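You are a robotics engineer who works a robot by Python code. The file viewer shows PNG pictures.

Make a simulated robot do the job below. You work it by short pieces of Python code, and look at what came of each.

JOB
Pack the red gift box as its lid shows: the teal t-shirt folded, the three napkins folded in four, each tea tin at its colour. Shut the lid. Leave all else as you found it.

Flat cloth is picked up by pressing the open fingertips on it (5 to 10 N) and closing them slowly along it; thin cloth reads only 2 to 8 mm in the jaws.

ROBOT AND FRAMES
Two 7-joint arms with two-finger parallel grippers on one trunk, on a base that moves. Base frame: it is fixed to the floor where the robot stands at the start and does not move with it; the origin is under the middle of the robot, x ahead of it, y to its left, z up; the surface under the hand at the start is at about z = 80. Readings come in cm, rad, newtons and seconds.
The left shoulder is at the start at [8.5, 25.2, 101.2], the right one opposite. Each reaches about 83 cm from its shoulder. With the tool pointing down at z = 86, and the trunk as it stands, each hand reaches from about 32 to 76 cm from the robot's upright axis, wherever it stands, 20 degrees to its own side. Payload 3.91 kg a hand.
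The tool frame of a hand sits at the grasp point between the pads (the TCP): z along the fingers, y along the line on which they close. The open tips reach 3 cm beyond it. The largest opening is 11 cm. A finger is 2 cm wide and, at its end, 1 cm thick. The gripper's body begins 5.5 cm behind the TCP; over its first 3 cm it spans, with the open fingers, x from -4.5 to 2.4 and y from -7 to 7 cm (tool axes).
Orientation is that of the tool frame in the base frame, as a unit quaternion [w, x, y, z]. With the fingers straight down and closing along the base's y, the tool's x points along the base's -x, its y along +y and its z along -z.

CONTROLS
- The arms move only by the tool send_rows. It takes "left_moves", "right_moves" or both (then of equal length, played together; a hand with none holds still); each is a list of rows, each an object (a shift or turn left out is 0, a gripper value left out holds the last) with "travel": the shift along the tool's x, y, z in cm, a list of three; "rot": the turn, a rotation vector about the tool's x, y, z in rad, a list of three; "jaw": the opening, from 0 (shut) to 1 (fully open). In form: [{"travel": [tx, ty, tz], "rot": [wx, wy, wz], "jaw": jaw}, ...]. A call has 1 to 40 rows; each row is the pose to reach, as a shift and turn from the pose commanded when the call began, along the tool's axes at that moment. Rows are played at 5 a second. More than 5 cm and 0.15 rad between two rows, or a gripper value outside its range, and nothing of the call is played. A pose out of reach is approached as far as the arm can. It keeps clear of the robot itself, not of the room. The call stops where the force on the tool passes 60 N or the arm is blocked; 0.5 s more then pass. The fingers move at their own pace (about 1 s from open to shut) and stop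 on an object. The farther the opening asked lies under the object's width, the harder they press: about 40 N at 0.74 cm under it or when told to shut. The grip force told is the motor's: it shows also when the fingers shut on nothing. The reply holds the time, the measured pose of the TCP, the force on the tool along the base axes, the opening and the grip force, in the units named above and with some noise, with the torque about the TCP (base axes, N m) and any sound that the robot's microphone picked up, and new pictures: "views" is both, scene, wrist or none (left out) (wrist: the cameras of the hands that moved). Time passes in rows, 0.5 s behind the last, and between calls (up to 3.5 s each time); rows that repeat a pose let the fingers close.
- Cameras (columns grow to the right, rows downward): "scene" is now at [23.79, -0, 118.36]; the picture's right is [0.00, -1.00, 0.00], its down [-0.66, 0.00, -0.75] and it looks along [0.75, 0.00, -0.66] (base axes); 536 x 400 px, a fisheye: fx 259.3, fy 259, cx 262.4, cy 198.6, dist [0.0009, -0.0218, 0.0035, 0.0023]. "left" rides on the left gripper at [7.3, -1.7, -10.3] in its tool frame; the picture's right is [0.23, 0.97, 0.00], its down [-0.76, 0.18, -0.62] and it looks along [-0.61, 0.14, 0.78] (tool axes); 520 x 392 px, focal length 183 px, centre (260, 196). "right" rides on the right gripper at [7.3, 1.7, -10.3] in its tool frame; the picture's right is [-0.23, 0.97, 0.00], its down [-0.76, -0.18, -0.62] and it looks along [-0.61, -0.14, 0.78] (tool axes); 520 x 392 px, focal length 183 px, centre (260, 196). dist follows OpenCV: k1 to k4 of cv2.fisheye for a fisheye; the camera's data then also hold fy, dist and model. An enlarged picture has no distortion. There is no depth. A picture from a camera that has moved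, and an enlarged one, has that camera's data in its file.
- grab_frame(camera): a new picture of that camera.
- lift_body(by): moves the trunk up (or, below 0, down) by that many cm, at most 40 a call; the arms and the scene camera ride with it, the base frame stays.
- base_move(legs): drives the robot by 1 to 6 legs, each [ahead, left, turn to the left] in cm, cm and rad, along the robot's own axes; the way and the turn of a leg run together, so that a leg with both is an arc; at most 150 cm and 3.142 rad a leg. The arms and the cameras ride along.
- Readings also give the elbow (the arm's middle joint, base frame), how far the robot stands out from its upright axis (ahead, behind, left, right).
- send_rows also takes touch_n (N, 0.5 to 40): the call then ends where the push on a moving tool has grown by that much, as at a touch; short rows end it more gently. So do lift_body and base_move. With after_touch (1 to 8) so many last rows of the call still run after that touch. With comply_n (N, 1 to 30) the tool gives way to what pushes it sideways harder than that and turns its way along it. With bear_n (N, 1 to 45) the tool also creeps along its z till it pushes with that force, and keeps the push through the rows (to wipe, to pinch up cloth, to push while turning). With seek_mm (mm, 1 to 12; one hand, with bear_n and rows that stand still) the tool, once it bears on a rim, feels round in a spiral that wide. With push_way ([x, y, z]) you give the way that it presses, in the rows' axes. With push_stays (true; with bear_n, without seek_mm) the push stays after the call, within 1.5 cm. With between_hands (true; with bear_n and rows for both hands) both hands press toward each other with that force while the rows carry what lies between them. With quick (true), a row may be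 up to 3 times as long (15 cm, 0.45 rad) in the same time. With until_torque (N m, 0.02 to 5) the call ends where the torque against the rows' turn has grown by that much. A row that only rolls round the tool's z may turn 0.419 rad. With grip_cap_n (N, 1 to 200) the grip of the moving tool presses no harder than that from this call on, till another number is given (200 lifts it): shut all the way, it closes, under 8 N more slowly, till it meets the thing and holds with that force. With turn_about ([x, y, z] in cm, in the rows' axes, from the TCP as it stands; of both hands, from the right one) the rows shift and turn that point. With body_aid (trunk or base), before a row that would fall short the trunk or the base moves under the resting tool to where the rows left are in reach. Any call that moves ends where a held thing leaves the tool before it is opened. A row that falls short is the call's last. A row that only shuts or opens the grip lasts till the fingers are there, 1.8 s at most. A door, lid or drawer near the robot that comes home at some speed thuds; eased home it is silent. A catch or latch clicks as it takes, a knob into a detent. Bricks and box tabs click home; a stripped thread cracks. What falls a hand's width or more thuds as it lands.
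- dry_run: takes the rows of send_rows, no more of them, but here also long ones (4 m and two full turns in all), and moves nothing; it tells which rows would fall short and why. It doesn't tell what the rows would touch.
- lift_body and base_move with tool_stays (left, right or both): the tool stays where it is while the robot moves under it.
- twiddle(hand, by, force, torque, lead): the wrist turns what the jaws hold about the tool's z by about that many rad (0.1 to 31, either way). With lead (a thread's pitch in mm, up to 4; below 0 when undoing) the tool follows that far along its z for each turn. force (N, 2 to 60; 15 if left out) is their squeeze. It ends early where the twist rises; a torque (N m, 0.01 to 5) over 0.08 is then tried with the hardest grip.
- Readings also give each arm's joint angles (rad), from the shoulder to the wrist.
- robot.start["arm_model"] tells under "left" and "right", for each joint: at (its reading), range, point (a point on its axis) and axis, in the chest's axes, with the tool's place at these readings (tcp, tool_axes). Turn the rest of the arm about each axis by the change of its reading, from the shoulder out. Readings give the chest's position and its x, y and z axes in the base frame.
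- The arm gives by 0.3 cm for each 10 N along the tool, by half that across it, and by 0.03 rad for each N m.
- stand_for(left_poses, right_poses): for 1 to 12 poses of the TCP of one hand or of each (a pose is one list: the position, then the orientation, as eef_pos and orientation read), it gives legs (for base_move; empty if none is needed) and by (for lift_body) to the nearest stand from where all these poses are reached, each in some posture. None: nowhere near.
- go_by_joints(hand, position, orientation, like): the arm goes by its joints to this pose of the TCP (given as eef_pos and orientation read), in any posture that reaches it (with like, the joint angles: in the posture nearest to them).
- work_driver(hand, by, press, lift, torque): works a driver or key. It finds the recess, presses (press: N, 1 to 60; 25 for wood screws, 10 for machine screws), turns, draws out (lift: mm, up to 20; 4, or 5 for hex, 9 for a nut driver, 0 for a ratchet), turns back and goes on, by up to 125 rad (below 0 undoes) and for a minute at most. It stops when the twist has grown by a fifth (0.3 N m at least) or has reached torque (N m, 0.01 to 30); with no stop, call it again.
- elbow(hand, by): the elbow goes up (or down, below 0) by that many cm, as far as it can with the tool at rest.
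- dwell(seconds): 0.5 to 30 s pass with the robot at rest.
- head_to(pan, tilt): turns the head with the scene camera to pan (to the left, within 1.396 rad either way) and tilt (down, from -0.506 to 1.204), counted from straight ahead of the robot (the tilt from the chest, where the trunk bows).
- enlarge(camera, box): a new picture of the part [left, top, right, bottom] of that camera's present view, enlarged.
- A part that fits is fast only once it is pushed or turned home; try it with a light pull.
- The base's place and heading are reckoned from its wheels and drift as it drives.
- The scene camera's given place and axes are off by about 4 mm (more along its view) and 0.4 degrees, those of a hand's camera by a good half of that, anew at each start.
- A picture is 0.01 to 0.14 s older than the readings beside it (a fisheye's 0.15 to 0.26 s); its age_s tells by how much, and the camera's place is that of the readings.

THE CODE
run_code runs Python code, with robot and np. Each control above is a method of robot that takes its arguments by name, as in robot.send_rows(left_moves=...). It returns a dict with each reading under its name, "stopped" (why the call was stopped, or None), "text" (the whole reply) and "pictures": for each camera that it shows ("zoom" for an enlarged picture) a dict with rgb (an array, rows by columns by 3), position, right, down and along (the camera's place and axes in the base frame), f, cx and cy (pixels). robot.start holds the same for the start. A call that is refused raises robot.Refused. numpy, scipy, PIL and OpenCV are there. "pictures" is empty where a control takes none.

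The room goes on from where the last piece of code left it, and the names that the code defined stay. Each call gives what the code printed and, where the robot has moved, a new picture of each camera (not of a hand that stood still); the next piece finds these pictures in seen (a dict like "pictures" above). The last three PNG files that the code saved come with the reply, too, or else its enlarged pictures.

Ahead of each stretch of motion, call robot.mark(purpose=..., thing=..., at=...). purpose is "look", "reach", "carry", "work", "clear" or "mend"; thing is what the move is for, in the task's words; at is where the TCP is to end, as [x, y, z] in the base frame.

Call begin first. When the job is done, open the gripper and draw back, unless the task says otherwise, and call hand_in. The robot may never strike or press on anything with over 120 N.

Request:
begin()

```text
The code runs in /workdir/runs/start0.
clock: 0.0
left_eef_pos: [36.49, 5.86, 105.32]
left_orientation: [-0.002, -0.003, 1.0, -0.002]
left_force: [0.0, 0.0, 0.0]
left_wrist_torque: [0.0, 0.0, 0.0]
left_width: 11.02
left_grip_force: 0.0
left_joint angles: [2.697, 0.415, -1.375, 1.943, 2.168, -1.745, 1.635]
left_elbow: [35.79, 35.92, 117.2]
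right_eef_pos: [33.57, -27.42, 106.68]
right_orientation: [0.0, 0.002, 1.0, 0.004]
right_force: [0.0, 0.0, 0.0]
right_wrist_torque: [0.0, 0.0, 0.0]
right_width: 11.02
right_grip_force: 0.0
right_joint angles: [0.483, 2.206, 0.763, 2.176, -0.724, 1.606, -2.217]
right_elbow: [13.39, -50.79, 122.2]
trunk travel left (down, up): [-27.1, 24.3]
robot x, y, heading: [-0.11, -0.13, -0.002]
stands out: [44.0, 32.0, 42.0, 58.0]
chest position: [6.9, -0.0, 102.34]
chest axes: [[0.8182, 0.0, -0.5749], [0.0, 1.0, 0.0], [0.5749, 0.0, 0.8182]]
head pan, tilt: [0.0, 0.724]
at 0 s; pictures: scene, right, left
```

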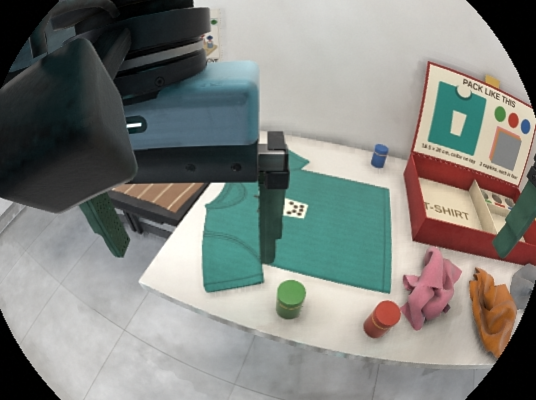

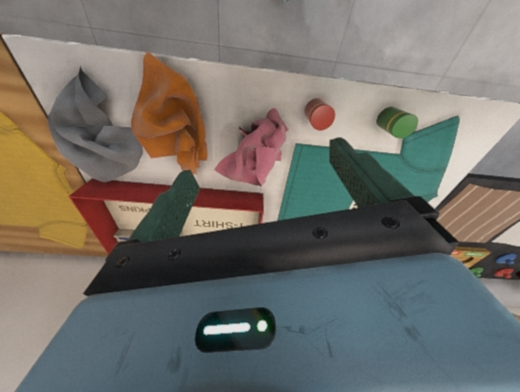

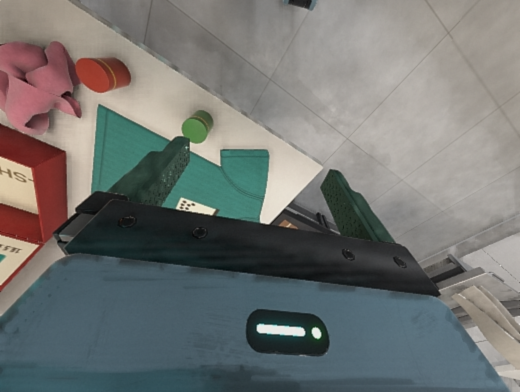

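```python
import json
print(robot.start.keys())
for k,v in robot.start['pictures'].items():
    print(k,{a:(b if a!='rgb' else b.shape) for a,b in v.items()})
print(json.dumps(robot.start['arm_model'],default=lambda x: np.array(x).tolist()))
r1=robot.enlarge(camera='scene',box=[410,55,536,195])
r2=robot.enlarge(camera='scene',box=[400,150,536,280])
r3=robot.enlarge(camera='scene',box=[190,120,410,350])
print(r1['text'])
print({a:(b if a!='rgb' else b.shape) for a,b in r1['pictures']['zoom'].items()})
```

```text
dict_keys(['stopped', 'text', 'clock', 'left_eef_pos', 'left_orientation', 'left_force', 'left_wrist_torque', 'left_width', 'left_grip_force', 'left_joint angles', 'left_elbow', 'right_eef_pos', 'right_orientation', 'right_force', 'right_wrist_torque', 'right_width', 'right_grip_force', 'right_joint angles', 'right_elbow', 'trunk travel left (down, up)', 'robot x, y, heading', 'stands out', 'chest position', 'chest axes', 'head pan, tilt', 'pictures', 'arm_model'])
scene {'position': array([ 23.79,  -0.  , 118.36]), 'right': array([ 0., -1.,  0.]), 'down': array([-0.6623,  0.    , -0.7492]), 'along': array([ 0.7492,  0.    , -0.6623]), 'f': 259.3, 'cx': 262.4, 'cy': 198.6, 'fy': 259.0, 'dist': array([ 0.0009, -0.0218,  0.0035,  0.0023]), 'model': 'fisheye', 'age_s': 0.173, 'rgb': (400, 536, 3)}
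right {'position': array([ 26.36, -25.83, 117.  ]), 'right': array([0.2311, 0.9729, 0.0089]), 'down': array([ 0.7616, -0.1866,  0.6205]), 'along': array([ 0.6054, -0.1367, -0.7841]), 'f': 182.8, 'cx': 260.0, 'cy': 196.0, 'age_s': 0.046, 'rgb': (392, 520, 3)}
left {'position': array([ 29.18,   4.18, 115.6 ]), 'right': array([-0.2335,  0.9723, -0.0016]), 'down': array([0.7628, 0.1842, 0.6199]), 'along': array([ 0.603 ,  0.1435, -0.7847]), 'f': 182.8, 'cx': 260.0, 'cy': 196.0, 'age_s': 0.037, 'rgb': (392, 520, 3)}
{"left": {"at": [2.69723, 0.41574, -1.3748, 1.94203, 2.16805, -1.74515, 1.63502], "range": [[-1.15192, 2.96706], [-0.40143, 2.56563], [-2.56563, 2.56563], [0.03491, 2.51327], [-2.86234, 2.86234], [-2.00713, 2.00713], [-3.00197, 3.00197]], "point": [[2.0, 18.2, 0.0], [2.0, 25.2, 0.0], [5.93, 29.23, 8.25], [15.07, 35.95, 28.81], [14.71, 26.44, 32.7], [11.63, 5.91, 35.03], [14.77, 5.9, 30.52]], "axis": [[0.0, -1.0, 0.0], [-0.9029, 0.0, 0.4299], [-0.3933, -0.4039, -0.826], [0.9194, -0.1782, -0.3507], [0.1478, 0.9827, -0.1117], [-0.8184, 0.0581, -0.5716], [-0.5725, 0.0028, 0.8199]], "slides": [false, false, false, false, false, false, false], "tcp": [22.5, 5.86, 19.46], "tool_axes": [[-0.8199, -0.0061, -0.5724], [-0.0034, 1.0, -0.0058], [0.5725, -0.0028, -0.8199]]}, "right": {"at": [0.48398, 2.20645, 0.76201, 2.17625, -0.72344, 1.60553, -2.21692], "range": [[-1.15192, 2.96706], [-0.40143, 2.56563], [-2.56563, 2.56563], [0.03491, 2.51327], [-2.86234, 2.86234], [-2.00713, 2.00713], [-3.00197, 3.00197]], "point": [[2.0, -18.2, 0.0], [2.0, -25.2, 0.0], [-0.76, -33.23, 5.25], [-6.05, -50.75, 19.97], [-1.44, -44.22, 26.44], [8.4, -27.61, 34.42], [11.56, -27.56, 29.92]], "axis": [[0.0, -1.0, 0.0], [-0.8852, 0.0, -0.4653], [-0.2762, -0.8047, 0.5255], [-0.882, 0.4294, 0.1941],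 [0.4711, 0.795, 0.3821], [-0.6546, 0.6055, -0.4527], [0.5745, 0.0091, -0.8185]], "slides": [false, false, false, false, false, false, false], "tcp": [19.31, -27.44, 18.87], "tool_axes": [[-0.8185, 0.0043, -0.5745], [-0.0017, 0.9999, 0.01], [0.5745, 0.0091, -0.8185]]}}
0.97 times; it has an f, cx and cy of its own
{'position': array([ 23.79,  -0.  , 118.36]), 'right': array([ 0., -1.,  0.]), 'down': array([-0.6623,  0.    , -0.7492]), 'along': array([ 0.7492,  0.    , -0.6623]), 'f': 251.8, 'cx': -4.1, 'cy': 539.8, 'age_s': 0.173, 'rgb': (536, 536, 3)}
at 0 s; pictures: 002_zoom.png, 003_zoom.png, 004_zoom.png
```

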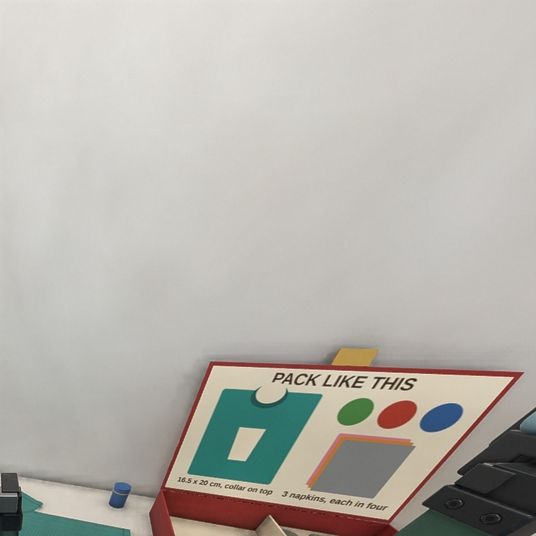

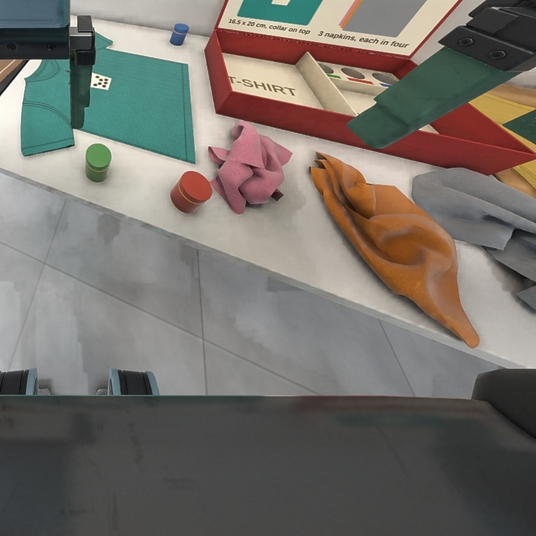

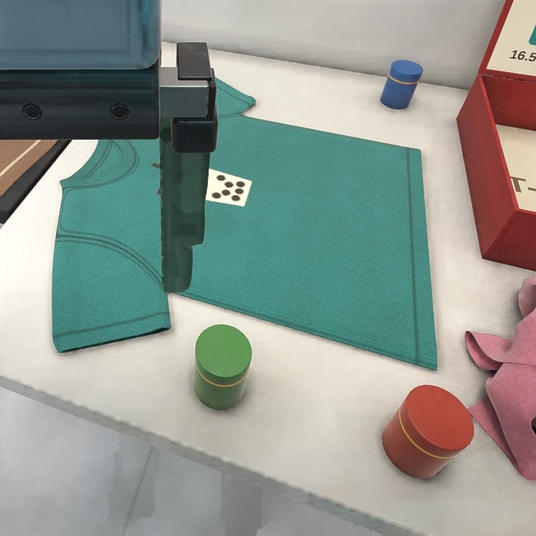

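```python
robot.mark(purpose='look',thing='red gift box and napkins',at=[33.6,-27.4,106.7])
r=robot.head_to(pan=-0.6,tilt=0.724)
print(r['text'])
S1=r['pictures']['scene']
print({a:(b if a!='rgb' else b.shape) for a,b in S1.items()})
```

```text
clock: 1.2
left_eef_pos: [36.49, 5.86, 105.32]
left_orientation: [-0.002, -0.003, 1.0, -0.002]
left_force: [-0.1, 0.0, 0.0]
left_wrist_torque: [0.0, -0.01, 0.0]
left_width: 11.02
left_grip_force: 0.1
left_joint angles: [2.697, 0.415, -1.375, 1.943, 2.168, -1.745, 1.635]
left_elbow: [35.8, 35.99, 117.21]
right_eef_pos: [33.57, -27.42, 106.68]
right_orientation: [0.0, 0.002, 1.0, 0.004]
right_force: [0.0, 0.2, -0.1]
right_wrist_torque: [-0.03, 0.0, 0.0]
right_width: 11.02
right_grip_force: 0.0
right_joint angles: [0.483, 2.206, 0.763, 2.176, -0.724, 1.606, -2.217]
right_elbow: [13.39, -50.79, 122.2]
trunk travel left (down, up): [-27.1, 24.3]
robot x, y, heading: [-0.11, -0.13, -0.002]
stands out: [44.0, 32.0, 42.0, 58.0]
chest position: [6.9, -0.0, 102.34]
chest axes: [[0.8182, 0.0, -0.5749], [0.0, 1.0, 0.0], [0.5749, 0.0, 0.8182]]
head pan, tilt: [-0.286, 0.724]
cut short: leg 1
{'position': array([ 23.44,  -2.39, 118.36]), 'right': array([-0.2819, -0.9594,  0.    ]), 'down': array([-0.6355,  0.1867, -0.7492]), 'along': array([ 0.7188, -0.2112, -0.6624]), 'f': 259.3, 'cx': 262.4, 'cy': 198.6, 'fy': 259.0, 'dist': array([ 0.0009, -0.0218,  0.0035,  0.0023]), 'model': 'fisheye', 'age_s': 0.198, 'rgb': (400, 536, 3)}
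at 1 s; pictures: scene
```

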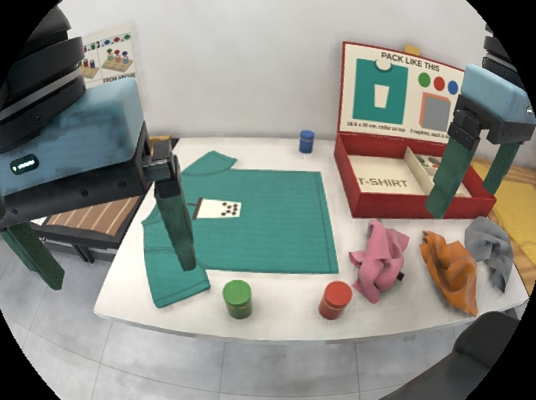

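```python
import cv2
from PIL import Image, ImageDraw
from scipy.spatial.transform import Rotation as Rot
def ray(P,u,v):
    if P.get('model')=='fisheye':
        K=np.array([[P['f'],0,P['cx']],[0,P['fy'],P['cy']],[0,0,1.]])
        x=(u-P['cx'])/P['f']; y=(v-P['cy'])/P['fy']; td=np.hypot(x,y); k=P['dist']; t=td
        for _ in range(20):
            t=td/(1+k[0]*t**2+k[1]*t**4+k[2]*t**6+k[3]*t**8)
        s=np.sin(t)/max(td,1e-9)
        d=np.array([x*s,y*s,np.cos(t)])
    else:
        d=np.array([(u-P['cx'])/P['f'],(v-P['cy'])/P['f'],1.]); d/=np.linalg.norm(d)
    return d[0]*np.array(P['right'])+d[1]*np.array(P['down'])+d[2]*np.array(P['along'])
def hit(P,u,v,z=80.):
    d=ray(P,u,v); p=np.array(P['position']); return p+d*(z-p[2])/d[2]
def proj(P,X):
    X=np.atleast_2d(np.array(X,float))-np.array(P['position'])
    c=np.stack([X@np.array(P['right']),X@np.array(P['down']),X@np.array(P['along'])],-1)
    if P.get('model')=='fisheye':
        r=np.hypot(c[:,0],c[:,1]); t=np.arctan2(r,c[:,2]); k=P['dist']
        td=t*(1+k[0]*t**2+k[1]*t**4+k[2]*t**6+k[3]*t**8); s=td/np.maximum(r,1e-9)
        return np.stack([P['cx']+P['f']*c[:,0]*s,P['cy']+P['fy']*c[:,1]*s],-1)
    zz=np.where(c[:,2]>1e-3,c[:,2],1e-3)
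    return np.stack([P['cx']+P['f']*c[:,0]/zz,P['cy']+P['f']*c[:,1]/zz],-1)
def tri(obs):
    A=np.zeros((3,3));b=np.zeros(3)
    for P,u,v in obs:
        d=ray(P,u,v);M=np.eye(3)-np.outer(d,d);A+=M;b+=M@np.array(P['position'])
    X=np.linalg.solve(A,b)
    return X,[np.round(proj(P,X)[0]-[u,v],1) for P,u,v in obs]
def ortho(P,xr,yr,z=80.,s=10,name=None,grid=5):
    # top view: up = +x, left = +y
    xs=np.arange(xr[1],xr[0],-1/s); ys=np.arange(yr[1],yr[0],-1/s)
    X,Y=np.meshgrid(xs,ys,indexing='ij')
    uv=proj(P,np.stack([X.ravel(),Y.ravel(),np.full(X.size,z)],-1)).astype(np.float32)
    im=cv2.remap(np.ascontiguousarray(P['rgb']),uv[:,0].reshape(X.shape),uv[:,1].reshape(X.shape),cv2.INTER_CUBIC)
    if name:
        I=Image.fromarray(im).convert('RGB');D=ImageDraw.Draw(I,'RGBA')
        if grid:
            for x in range(int(np.ceil(xr[0]/grid)*grid),int(xr[1])+1,grid):
                D.line([(0,(xr[1]-x)*s),(I.width,(xr[1]-x)*s)],fill=(0,0,255,60));D.text((2,(xr[1]-x)*s),str(x),fill=(0,0,0))
            for y in range(int(np.ceil(yr[0]/grid)*grid),int(yr[1])+1,grid):
                D.line([((yr[1]-y)*s,0),((yr[1]-y)*s,I.height)],fill=(0,0,255,60));D.text(((yr[1]-y)*s+2,2),str(y),fill=(0,0,0))
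        I.save(name)
    return im
def zoom(cam,box):
    return robot.enlarge(camera=cam,box=[int(b) for b in box])['pictures']['zoom']
Z1=zoom('scene',[335,35,465,145]); Z2=zoom('scene',[330,120,470,230]); Z3=zoom('scene',[340,205,520,320])
for Z in (Z1,Z2,Z3): print({a:(b if a!='rgb' else b.shape) for a,b in Z.items()})
```

```text
{'position': array([ 23.44,  -2.39, 118.36]), 'right': array([-0.2819, -0.9594,  0.    ]), 'down': array([-0.6355,  0.1867, -0.7492]), 'along': array([ 0.7188, -0.2112, -0.6624]), 'f': 548.8, 'cx': -160.5, 'cy': 608.5, 'age_s': 0.198, 'rgb': (536, 536, 3)}
{'position': array([ 23.44,  -2.39, 118.36]), 'right': array([-0.2819, -0.9594,  0.    ]), 'down': array([-0.6355,  0.1867, -0.7492]), 'along': array([ 0.7188, -0.2112, -0.6624]), 'f': 647.6, 'cx': -173.4, 'cy': 350.6, 'age_s': 0.198, 'rgb': (536, 536, 3)}
{'position': array([ 23.44,  -2.39, 118.36]), 'right': array([-0.2819, -0.9594,  0.    ]), 'down': array([-0.6355,  0.1867, -0.7492]), 'along': array([ 0.7188, -0.2112, -0.6624]), 'f': 252.9, 'cx': -6.6, 'cy': -6.6, 'age_s': 0.198, 'rgb': (536, 536, 3)}
at 1 s; pictures: 007_zoom.png, 008_zoom.png, 009_zoom.png
```

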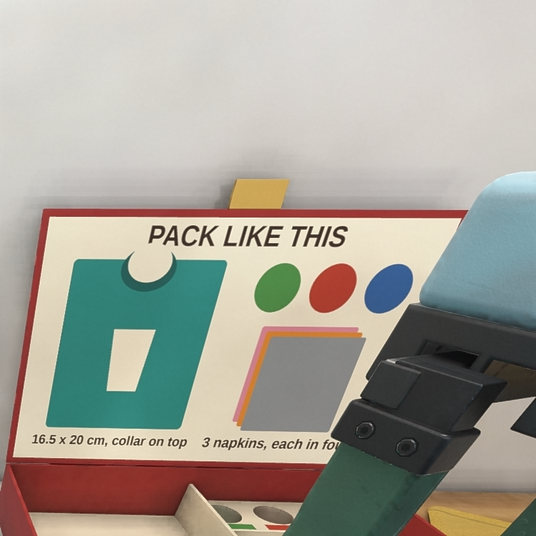

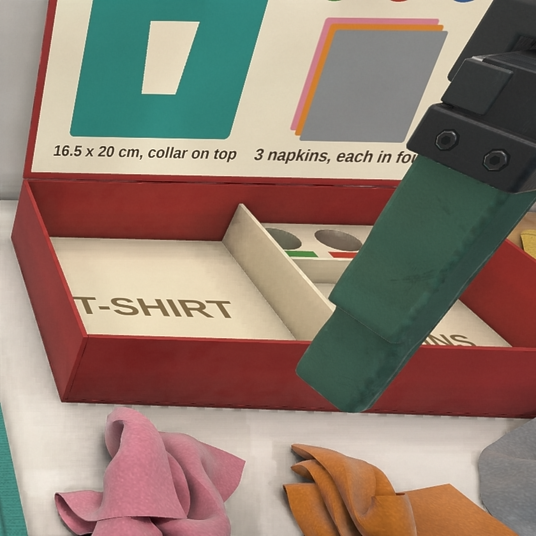

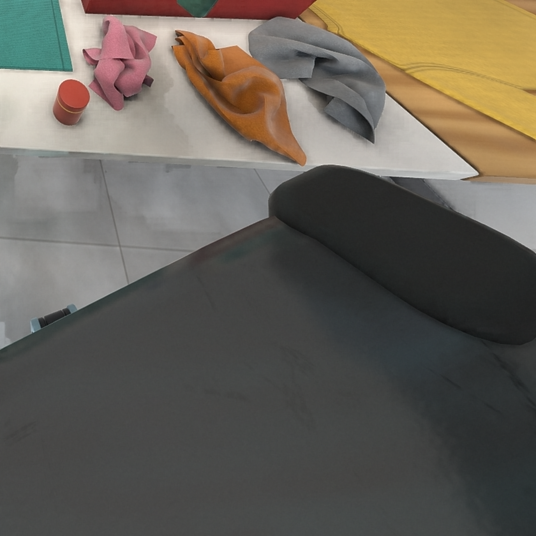

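```python
Z4=zoom('scene',[130,135,350,320])
ortho(S1,(20,100),(-85,35),name='top.png',s=9)
Image.fromarray(Z4['rgb']).save('z4.png')
S0=robot.start['pictures']['scene']; R0=robot.start['pictures']['right']; L0=robot.start['pictures']['left']
ortho(R0,(20,100),(-85,35),name='topR.png',s=9)
```

```text
at 1 s; pictures: top.png, z4.png, topR.png
```

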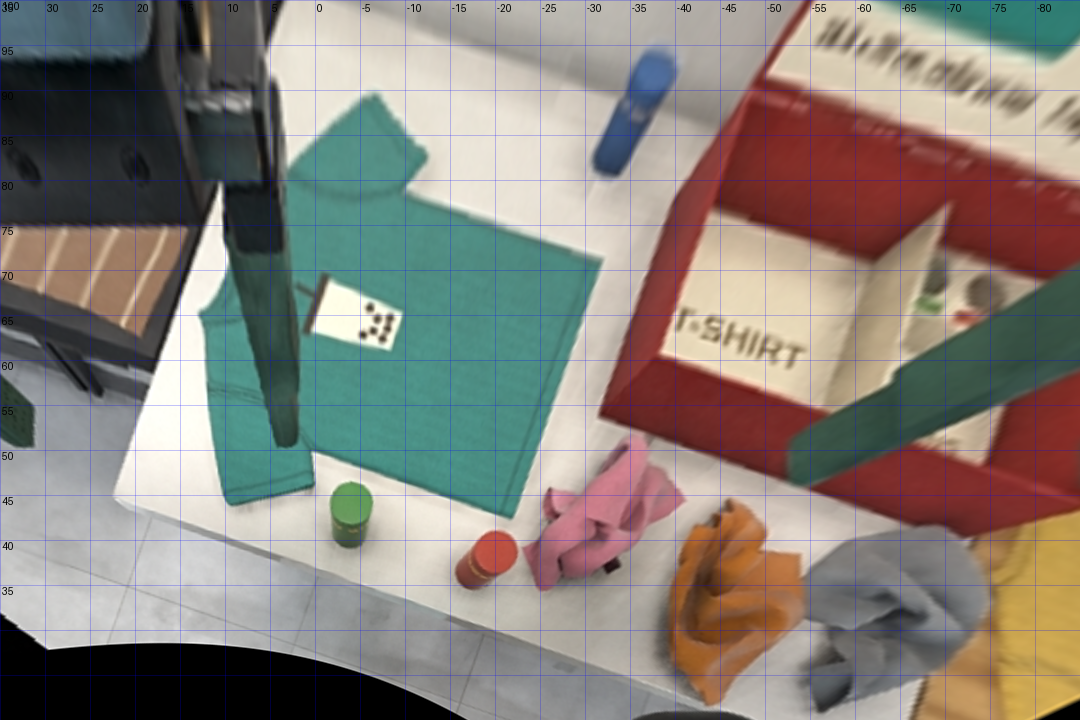

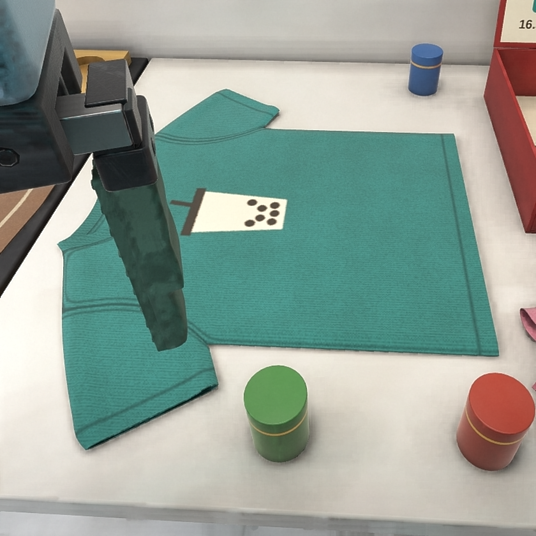

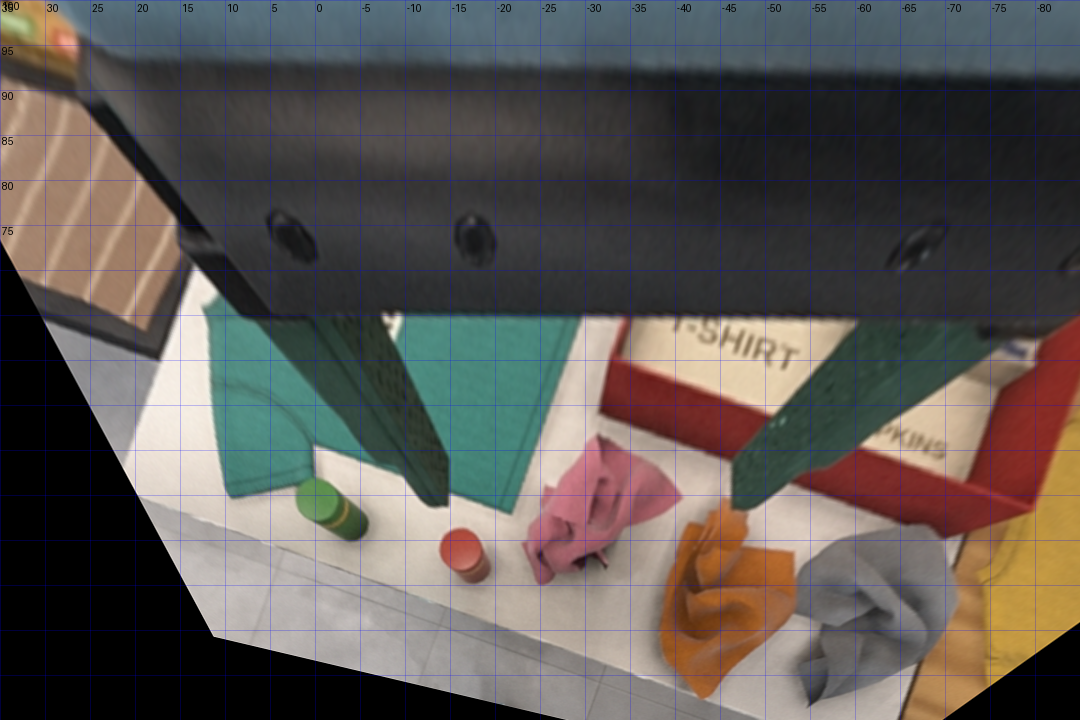

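```python
Za=zoom('scene',[350,215,420,305]); Zb=zoom('right',[205,100,305,200]); Zc=zoom('right',[40,45,220,200])
```

```text
at 1 s; pictures: 011_zoom.png, 012_zoom.png, 013_zoom.png
```

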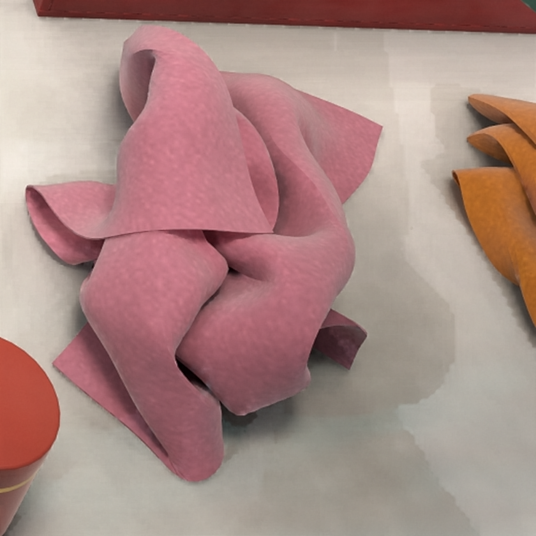

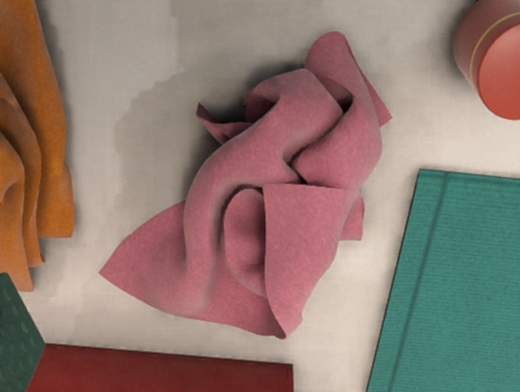

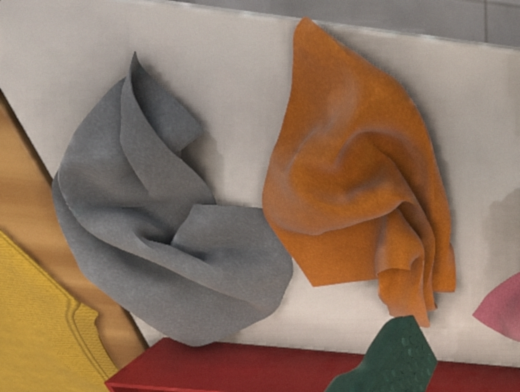

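```python
Zd=zoom('scene',[145,255,220,315]); Ze=zoom('left',[190,130,290,230]); Zf=zoom('left',[0,30,110,140])
```

```text
at 1 s; pictures: 014_zoom.png, 015_zoom.png, 016_zoom.png
```

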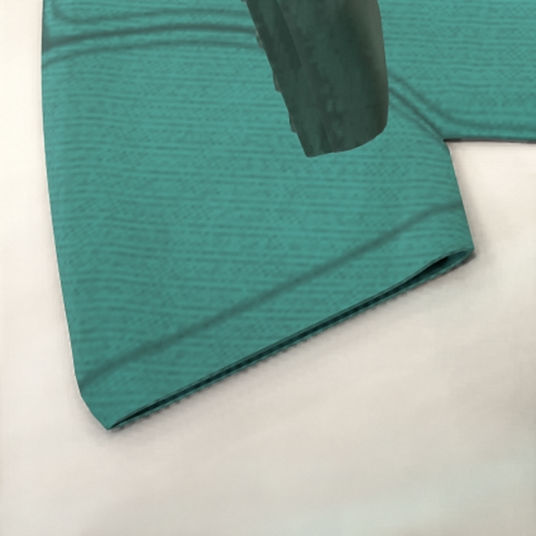

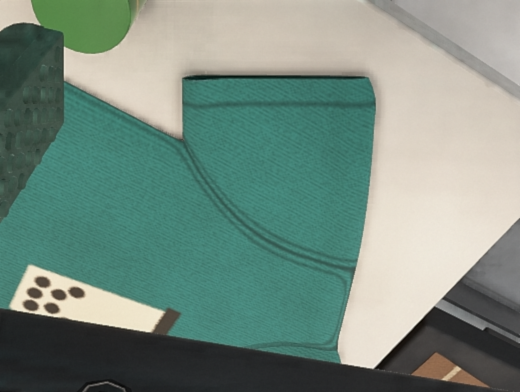

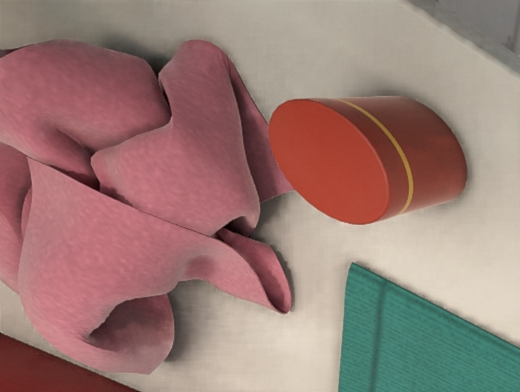

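```python
def up(P,box,k,name):
    l,t,r_,b=box
    im=Image.fromarray(P['rgb']).crop(box).resize(((r_-l)*k,(b-t)*k),Image.BICUBIC)
    im.save(name)
# shirt corners in Z4 and the hand pictures
for nm,(u,v) in dict(hemN=(498,355),hemF=(455,134),slN1=(86,448),slN2=(217,386),pitN=(209,344),slF1=(226,89),slF2=(279,111),pitF=(265,128),colN=(58,245)).items():
    print(nm,hit(Z4,u,v,80.3).round(1))
print('table corner',hit(S1,94,314).round(1),hit(S1,300,340).round(1),hit(Z3,0,151).round(1),hit(Z3,478,176).round(1))
print('hemN',tri([(Z4,498,355),(Zb,420,170),(Zf,352,263)]))
print('pink corner',tri([(Za,382,127),(Zb,99,273)]))
print('sleeve',tri([(Zd,474,250),(Ze,183,76)]))
print('box corner',tri([(Z2,62,401),(Za,34,15)]))
Zg=zoom('right',[60,170,290,260]); Zh=zoom('left',[0,110,110,260]); Zi=zoom('scene',[380,130,460,210])
```

```text
hemN [ 42.1 -21.7  80.3]
hemF [ 70.4 -31.9  80.3]
slN1 [43.6  9.3 80.3]
slN2 [45.7  0.  80.3]
pitN [49.5  0.2 80.3]
slF1 [88.7 -6.8 80.3]
slF2 [ 81.3 -12.5  80.3]
pitF [ 78.1 -10.1  80.3]
colN [64.5 12.8 80.3]
table corner [44.1 22.2 80. ] [ 33.1 -11.   80. ] [34.2 -6.5 80. ] [ 14.5 -63.4  80. ]
hemN (array([ 42.6101844 , -21.78429457,  80.24140577]), [array([-2.9, -5.7]), array([-1.9, -4. ]), array([ 0. , -5.4])])
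pink corner (array([ 44.12791991, -40.50573289,  80.76139629]), [array([-4.7, -6.8]), array([-1.9, -4.8])])
sleeve (array([46.68754933, -0.10988066, 79.18539894]), [array([ 2.8, -9.1]), array([ 2.9, -3.7])])
box corner (array([ 23.44,  -2.39, 118.36]), [array([-235.4,  -50.4]), array([-434.8,  -94.9])])
at 1 s; pictures: 017_zoom.png, 018_zoom.png, 019_zoom.png
```

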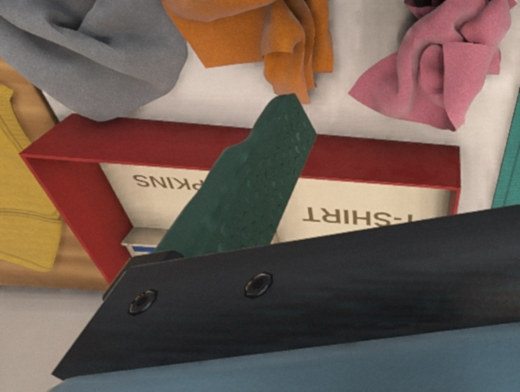

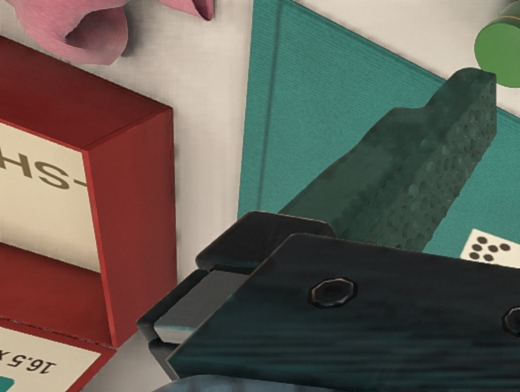

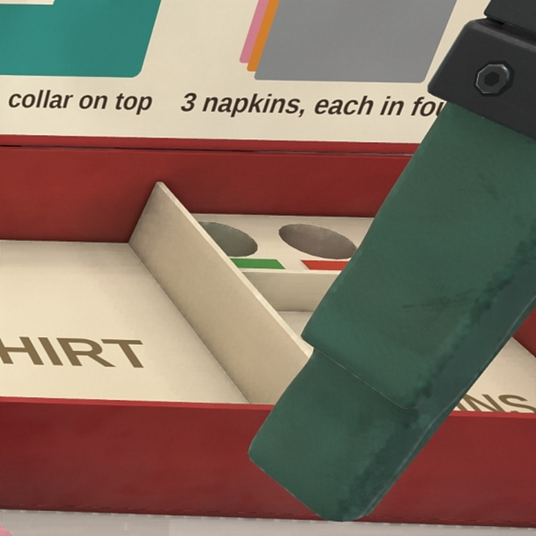

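```python
TH=-0.335
def Rz(a): return np.array([[np.cos(a),-np.sin(a),0],[np.sin(a),np.cos(a),0],[0,0,1.]])
def T(p): return Rz(-TH)@np.array(p,float)     # base -> table axes
def B(p): return Rz(TH)@np.array(p,float)      # table -> base axes
def ptri(n,o):
    X,e=tri(o); print(n,T(X).round(1),[list(map(float,i)) for i in e]); return T(X)
ptri('NL bot',[(Z2,62,401),(Zg,459,146),(Zh,172,106)])
ptri('NL top',[(Z2,86,336),(Zg,461,187),(Zh,87,151)])
ptri('FL top',[(Z2,24,180),(Zh,113,346)])
print('NR bot',T(hit(Zg,73,113)).round(1))
for z in (87,87.5,88): print(z,'NR top',T(hit(Zg,21,155,z)).round(1),'div top far',T(hit(Zi,160,181,z-1)).round(1))
print('floor FL',T(hit(Z2,50,237,80.4)).round(1),'floor div',T(hit(Zi,128,243,80.4)).round(1))
for nm,(u,v) in dict(hemN=(498,355),hemF=(455,134),slN1=(86,448),slN2=(217,386),pitN=(209,344),slF1=(226,89),slF2=(279,111),pitF=(265,128),colN=(58,245)).items():
    print(nm,T(hit(Z4,u,v,80.3)).round(1))
print('table',T(hit(S1,94,314)).round(1),T(hit(Z3,478,176)).round(1),T(hit(Z4,150,58)).round(1))
ptri('green top',[(Z4,276,396),(L0,196,127)])
ptri('red top',[(Z4,498,405),(Zf,329,161),(R0,322,117)])
print('wheel',hit(r2['pictures']['zoom'],130,372,12).round(1),hit(r2['pictures']['zoom'],15,372,12).round(1))

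AM=robot.start['arm_model']
def fk(side,q):
    m=AM[side]; R=np.eye(3); t=np.zeros(3); pts=[];axs=[]
    for i in range(7):
        p=np.array(m['point'][i]);a=np.array(m['axis'][i]);a=a/np.linalg.norm(a)
        pts.append(R@p+t);axs.append(R@a)
        Ri=Rot.from_rotvec(a*(q[i]-m['at'][i])).as_matrix()
        t=t+R@(p-Ri@p); R=R@Ri
    return R@np.array(m['tcp'])+t, R@np.array(m['tool_axes']).T, np.array(pts), np.array(axs)
st=r
def chest(st): return np.array(st['chest position']),np.array(st['chest axes']).T
for s in('left','right'):
    p,Rr,pts,_=fk(s,st[s+'_joint angles']);c,C=chest(st);print(s,(C@p+c).round(1),(C@Rr).round(2).T.tolist(),(pts@C.T+c).round(1).tolist())
```

```text
NL bot [ 61.4 -11.9  80. ] [[-3.4, -3.3], [-0.9, -0.6], [-1.4, -3.4]]
NL top [ 61.3 -11.8  87. ] [[-5.3, -2.8], [-1.0, 0.7], [-3.4, -5.8]]
FL top [ 88.4 -12.6  86.1] [[-0.3, -2.1], [1.1, -2.3]]
NR bot [ 60.9 -52.6  80. ]
87 NR top [ 61.  -52.5  87. ] div top far [ 84.2 -33.7  86. ]
87.5 NR top [ 60.5 -51.8  87.5] div top far [ 83.2 -33.1  86.5]
88 NR top [ 60.  -51.2  88. ] div top far [ 82.3 -32.5  87. ]
floor FL [ 85.9 -16.1  80.4] floor div [ 86.  -34.7  80.4]
hemN [46.9 -6.7 80.3]
hemF [77.  -7.  80.3]
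slN1 [38.1 23.2 80.3]
slN2 [43.2 15.  80.3]
pitN [46.7 16.4 80.3]
slF1 [86.  22.8 80.3]
slF2 [80.9 14.9 80.3]
pitF [77.1 16.2 80.3]
colN [56.7 33.3 80.3]
table [34.4 35.4 80. ] [ 34.6 -55.1  80. ] [94.7 36.  80. ]
green top [40.2  9.9 84.8] [[0.0, 0.6], [-0.1, 0.2]]
red top [40.6 -4.5 85.4] [[-0.2, -8.0], [5.6, -6.0], [-0.1, -1.2]]
wheel [ 13.2 -16.6  12. ] [13.2 16.7 12. ]
left [ 36.5   5.8 105.3] [[-1.0, -0.0, 0.0], [-0.0, 1.0, -0.0], [-0.0, -0.0, -1.0]] [[8.5, 18.2, 101.2], [8.5, 25.2, 101.2], [16.5, 29.2, 105.7], [35.8, 35.9, 117.2], [37.7, 26.4, 120.6], [36.5, 5.9, 124.3], [36.5, 5.9, 118.8]]
right [ 33.6 -27.4 106.7] [[-1.0, 0.0, 0.0], [0.0, 1.0, 0.01], [-0.0, 0.01, -1.0]] [[8.5, -18.2, 101.2], [8.5, -25.2, 101.2], [9.3, -33.2, 107.1], [13.4, -50.8, 122.1], [20.9, -44.2, 124.8], [33.6, -27.6, 125.7], [33.6, -27.6, 120.2]]
at 1 s; pictures: none, as the robot has not moved
```

```python
from scipy.optimize import least_squares
R0T=np.array([[-1,0,0],[0,1,0],[0,0,-1.]]).T
def ori(yaw=0,tilt=0,tdir=0):
    """tool axes in table axes. yaw (deg) about vertical; the fingers lean by tilt (deg) so that they point toward azimuth tdir (deg)."""
    a=np.radians(tdir); ax=np.array([np.sin(a),-np.cos(a),0])
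    return Rot.from_rotvec(ax*np.radians(tilt)).as_matrix()@Rz(np.radians(yaw))@R0T
def ik(side,p,R,q0,c,C,w=0.02):
    lo,hi=np.array(AM[side]['range']).T
    pl=C.T@(np.array(p)-c);Rl=C.T@R
    def f(q):
        pp,RR,_,_=fk(side,q)
        return np.r_[(pp-pl),30*Rot.from_matrix(RR@Rl.T).as_rotvec(),w*(q-q0)]
    s=least_squares(f,np.clip(q0,lo+0.051,hi-0.051),bounds=(lo+0.05,hi-0.05),max_nfev=60)
    return s.x,np.linalg.norm(s.fun[:6])
c0,C0=chest(st)
print(ori(0,30,0)[:,2])
for side,sg in(('left',1),('right',-1)):
    q00=np.array(st[side+'_joint angles'])
    for p in ([48,18*sg,83],[36,18*sg,115],[42,18*sg,118],[68,18*sg,83]):
        out=[]
        for yaw in (-135,-90,-45,0,45,90,135):
            q=q00.copy()
            p0=np.array(st[side+'_eef_pos'])
            for t in np.linspace(0.2,1,5):
                q,e=ik(side,p0+(np.array(p)-p0)*t,ori(yaw*t),q,c0,C0)
            out.append('%d:%.1f(j7 %.1f)'%(yaw,e,q[6]))
        print(side,p,out)
```

```text
[ 0.5        0.        -0.8660254]
left [48, 18, 83] ['-135:0.0(j7 -1.1)', '-90:0.0(j7 -0.3)', '-45:0.0(j7 0.4)', '0:0.0(j7 1.2)', '45:0.0(j7 2.0)', '90:0.0(j7 2.8)', '135:6.8(j7 3.0)']
left [36, 18, 115] ['-135:0.5(j7 -1.0)', '-90:0.5(j7 -0.2)', '-45:0.5(j7 0.6)', '0:0.5(j7 1.4)', '45:0.5(j7 2.2)', '90:0.5(j7 2.9)', '135:16.1(j7 3.0)']
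left [42, 18, 118] ['-135:2.4(j7 -1.2)', '-90:2.4(j7 -0.4)', '-45:2.4(j7 0.4)', '0:2.4(j7 1.2)', '45:2.4(j7 2.0)', '90:2.4(j7 2.8)', '135:12.4(j7 3.0)']
left [68, 18, 83] ['-135:0.0(j7 -1.8)', '-90:0.0(j7 -1.0)', '-45:0.0(j7 -0.2)', '0:0.0(j7 0.6)', '45:0.0(j7 1.4)', '90:0.0(j7 2.2)', '135:0.0(j7 2.9)']
right [48, -18, 83] ['-135:0.0(j7 0.4)', '-90:0.0(j7 -0.4)', '-45:0.0(j7 -1.2)', '0:0.0(j7 -2.0)', '45:0.0(j7 -2.8)', '90:9.6(j7 -3.0)', '135:18.4(j7 -3.0)']
right [36, -18, 115] ['-135:0.0(j7 0.2)', '-90:0.0(j7 -0.6)', '-45:0.0(j7 -1.4)', '0:0.0(j7 -2.1)', '45:0.0(j7 -2.9)', '90:6.5(j7 -3.0)', '135:20.3(j7 -3.0)']
right [42, -18, 118] ['-135:0.7(j7 0.3)', '-90:0.7(j7 -0.5)', '-45:0.7(j7 -1.2)', '0:0.7(j7 -2.0)', '45:0.7(j7 -2.8)', '90:11.0(j7 -3.0)', '135:25.2(j7 -3.0)']
right [68, -18, 83] ['-135:7.0(j7 -0.0)', '-90:7.0(j7 -0.8)', '-45:7.0(j7 -1.6)', '0:7.0(j7 -2.4)', '45:8.2(j7 -3.0)', '90:20.1(j7 -3.0)', '135:24.5(j7 -3.0)']
at 1 s; pictures: none, as the robot has not moved
```

```python
def base_leg(st,w,u,h=TH):
    x,y,a=st['robot x, y, heading']; d=(B([w,u,0])-[x,y,0]); d=(Rz(-a)@d)[:2]; th=h-a
    if abs(th)>1e-3:
        V=np.array([[np.sin(th),-(1-np.cos(th))],[1-np.cos(th),np.sin(th)]])/th; d=np.linalg.solve(V,d)
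    return [float(d[0]),float(d[1]),float(th)]
leg=base_leg(st,8,12);print(leg)
robot.mark(purpose='reach',thing='teal t-shirt',at=list(B([44.5,18,105.3])))
st=robot.base_move(legs=[leg]);print(st['stopped'],st['robot x, y, heading'])
robot.mark(purpose='reach',thing='teal t-shirt',at=list(B([44.5,18,119.3])))
st=robot.lift_body(by=14);print(st['text'])
```

```text
[10.010979248421668, 10.70419137327873, -0.333]
None [11.82, 8.43, -0.344]
clock: 5.5
left_eef_pos: [48.1, 1.79, 119.24]
left_orientation: [-0.002, 0.168, 0.986, 0.0]
left_force: [0.2, 0.2, 0.1]
left_wrist_torque: [-0.02, 0.03, 0.0]
left_width: 11.02
left_grip_force: 0.1
left_joint angles: [2.316, 0.349, -1.161, 1.864, 2.025, -1.953, 1.67]
left_elbow: [57.5, 28.3, 125.59]
right_eef_pos: [34.14, -28.65, 120.58]
right_orientation: [0.0, 0.173, 0.985, 0.005]
right_force: [-0.1, 0.2, 0.1]
right_wrist_torque: [-0.02, -0.01, 0.01]
right_width: 11.02
right_grip_force: 0.1
right_joint angles: [0.239, 2.234, 0.787, 2.103, -0.756, 1.604, -2.25]
right_elbow: [6.81, -42.9, 136.18]
trunk travel left (down, up): [-41.1, 10.3]
robot x, y, heading: [11.84, 8.44, -0.344]
stands out: [44.0, 29.0, 41.0, 58.0]
chest position: [15.76, 7.11, 115.81]
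chest axes: [[0.8496, -0.3031, -0.4317], [0.336, 0.9418, 0.0001], [0.4066, -0.1452, 0.902]]
head pan, tilt: [-0.286, 0.724]
at 5 s; pictures: scene, right, left
```

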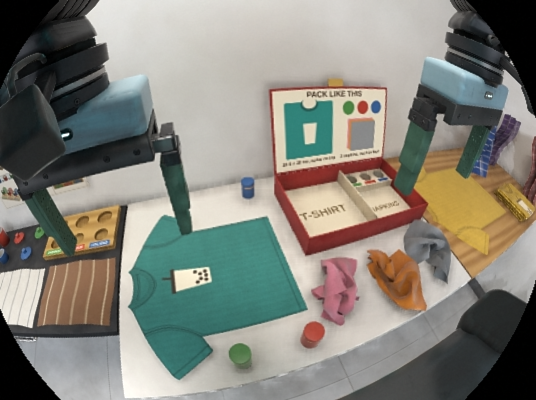

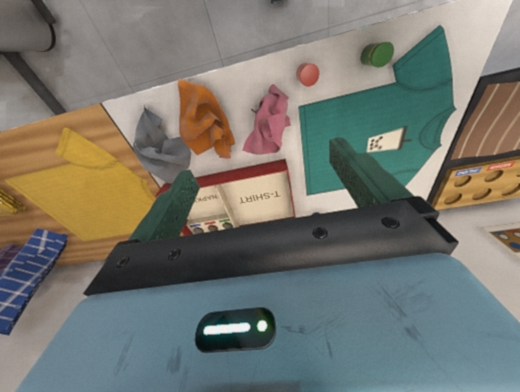

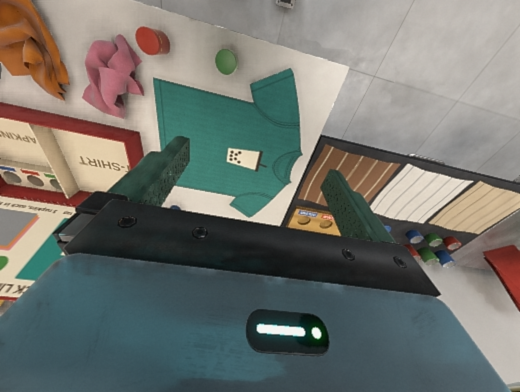

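```python
def orthoT(P,wr,ur,z=80.,s=10,name=None,grid=5,marks=None):
    ws=wr[1]-(np.arange(int((wr[1]-wr[0])*s)))/s; us=ur[1]-(np.arange(int((ur[1]-ur[0])*s)))/s
    X,Y=np.meshgrid(ws,us,indexing='ij')
    pts=np.stack([X.ravel(),Y.ravel(),np.full(X.size,z)],-1)@Rz(TH).T
    Ps=P if isinstance(P,list) else [P]
    im=np.zeros(X.shape+(3,),np.uint8)
    for Q in Ps:
        uv=proj(Q,pts).astype(np.float32); mx=uv[:,0].reshape(X.shape);my=uv[:,1].reshape(X.shape)
        h,w_=Q['rgb'].shape[:2]; ok=(mx>=0)&(mx<=w_-1)&(my>=0)&(my<=h-1)
        t=cv2.remap(np.ascontiguousarray(Q['rgb']),mx,my,cv2.INTER_CUBIC); im[ok]=t[ok]
    if name:
        I=Image.fromarray(im).convert('RGB');D=ImageDraw.Draw(I,'RGBA')
        if grid:
            for x in range(int(np.ceil(wr[0]/grid)*grid),int(wr[1])+1,grid):
                D.line([(0,(wr[1]-x)*s),(I.width,(wr[1]-x)*s)],fill=(0,0,255,50));D.text((2,(wr[1]-x)*s),str(x),fill=(0,0,0))
            for y in range(int(np.ceil(ur[0]/grid)*grid),int(ur[1])+1,grid):
                D.line([((ur[1]-y)*s,0),((ur[1]-y)*s,I.height)],fill=(0,0,255,50));D.text(((ur[1]-y)*s+2,2),str(y),fill=(0,0,0))
        for m in (marks or []):
            x,y=(ur[1]-m[1])*s,(wr[1]-m[0])*s; D.ellipse([x-3,y-3,x+3,y+3],outline=(255,0,0,255))
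        I.save(name)
    return im
def zoomT(cam,P,pts,pad=4):
    uv=proj(P,np.array(pts,float)@Rz(TH).T); h,w_=P['rgb'].shape[:2]
    box=[max(0,uv[:,0].min()-pad),max(0,uv[:,1].min()-pad),min(w_,uv[:,0].max()+pad),min(h,uv[:,1].max()+pad)]
    return zoom(cam,box)
def top(cam,wr,ur,z=80.,s=16,name='top.png',n=(2,2),grid=5,marks=None):
    P=robot.grab_frame(camera=cam)['pictures'][cam]; Ps=[P]
    for i in range(n[0]):
        for j in range(n[1]):
            a=np.linspace(*wr,n[0]+1)[i:i+2]; b=np.linspace(*ur,n[1]+1)[j:j+2]
            try: Ps.append(zoomT(cam,P,[[x,y,z] for x in a for y in b],pad=2))
            except Exception as e: print('zoom fail',e)
    orthoT(Ps,wr,ur,z,s,name,grid,marks); return Ps
S2=seen['scene'];R2=seen['right'];L2=seen['left']
ZB=zoom('scene',[270,150,430,255]); Image.fromarray(ZB['rgb']).save('box.png')
ZC=zoom('scene',[120,255,190,325]); Image.fromarray(ZC['rgb']).save('collar.png')
PS=top('scene',(32,92),(-20,40),z=80.2)
```

```text
at 5 s; pictures: box.png, collar.png, top.png
```

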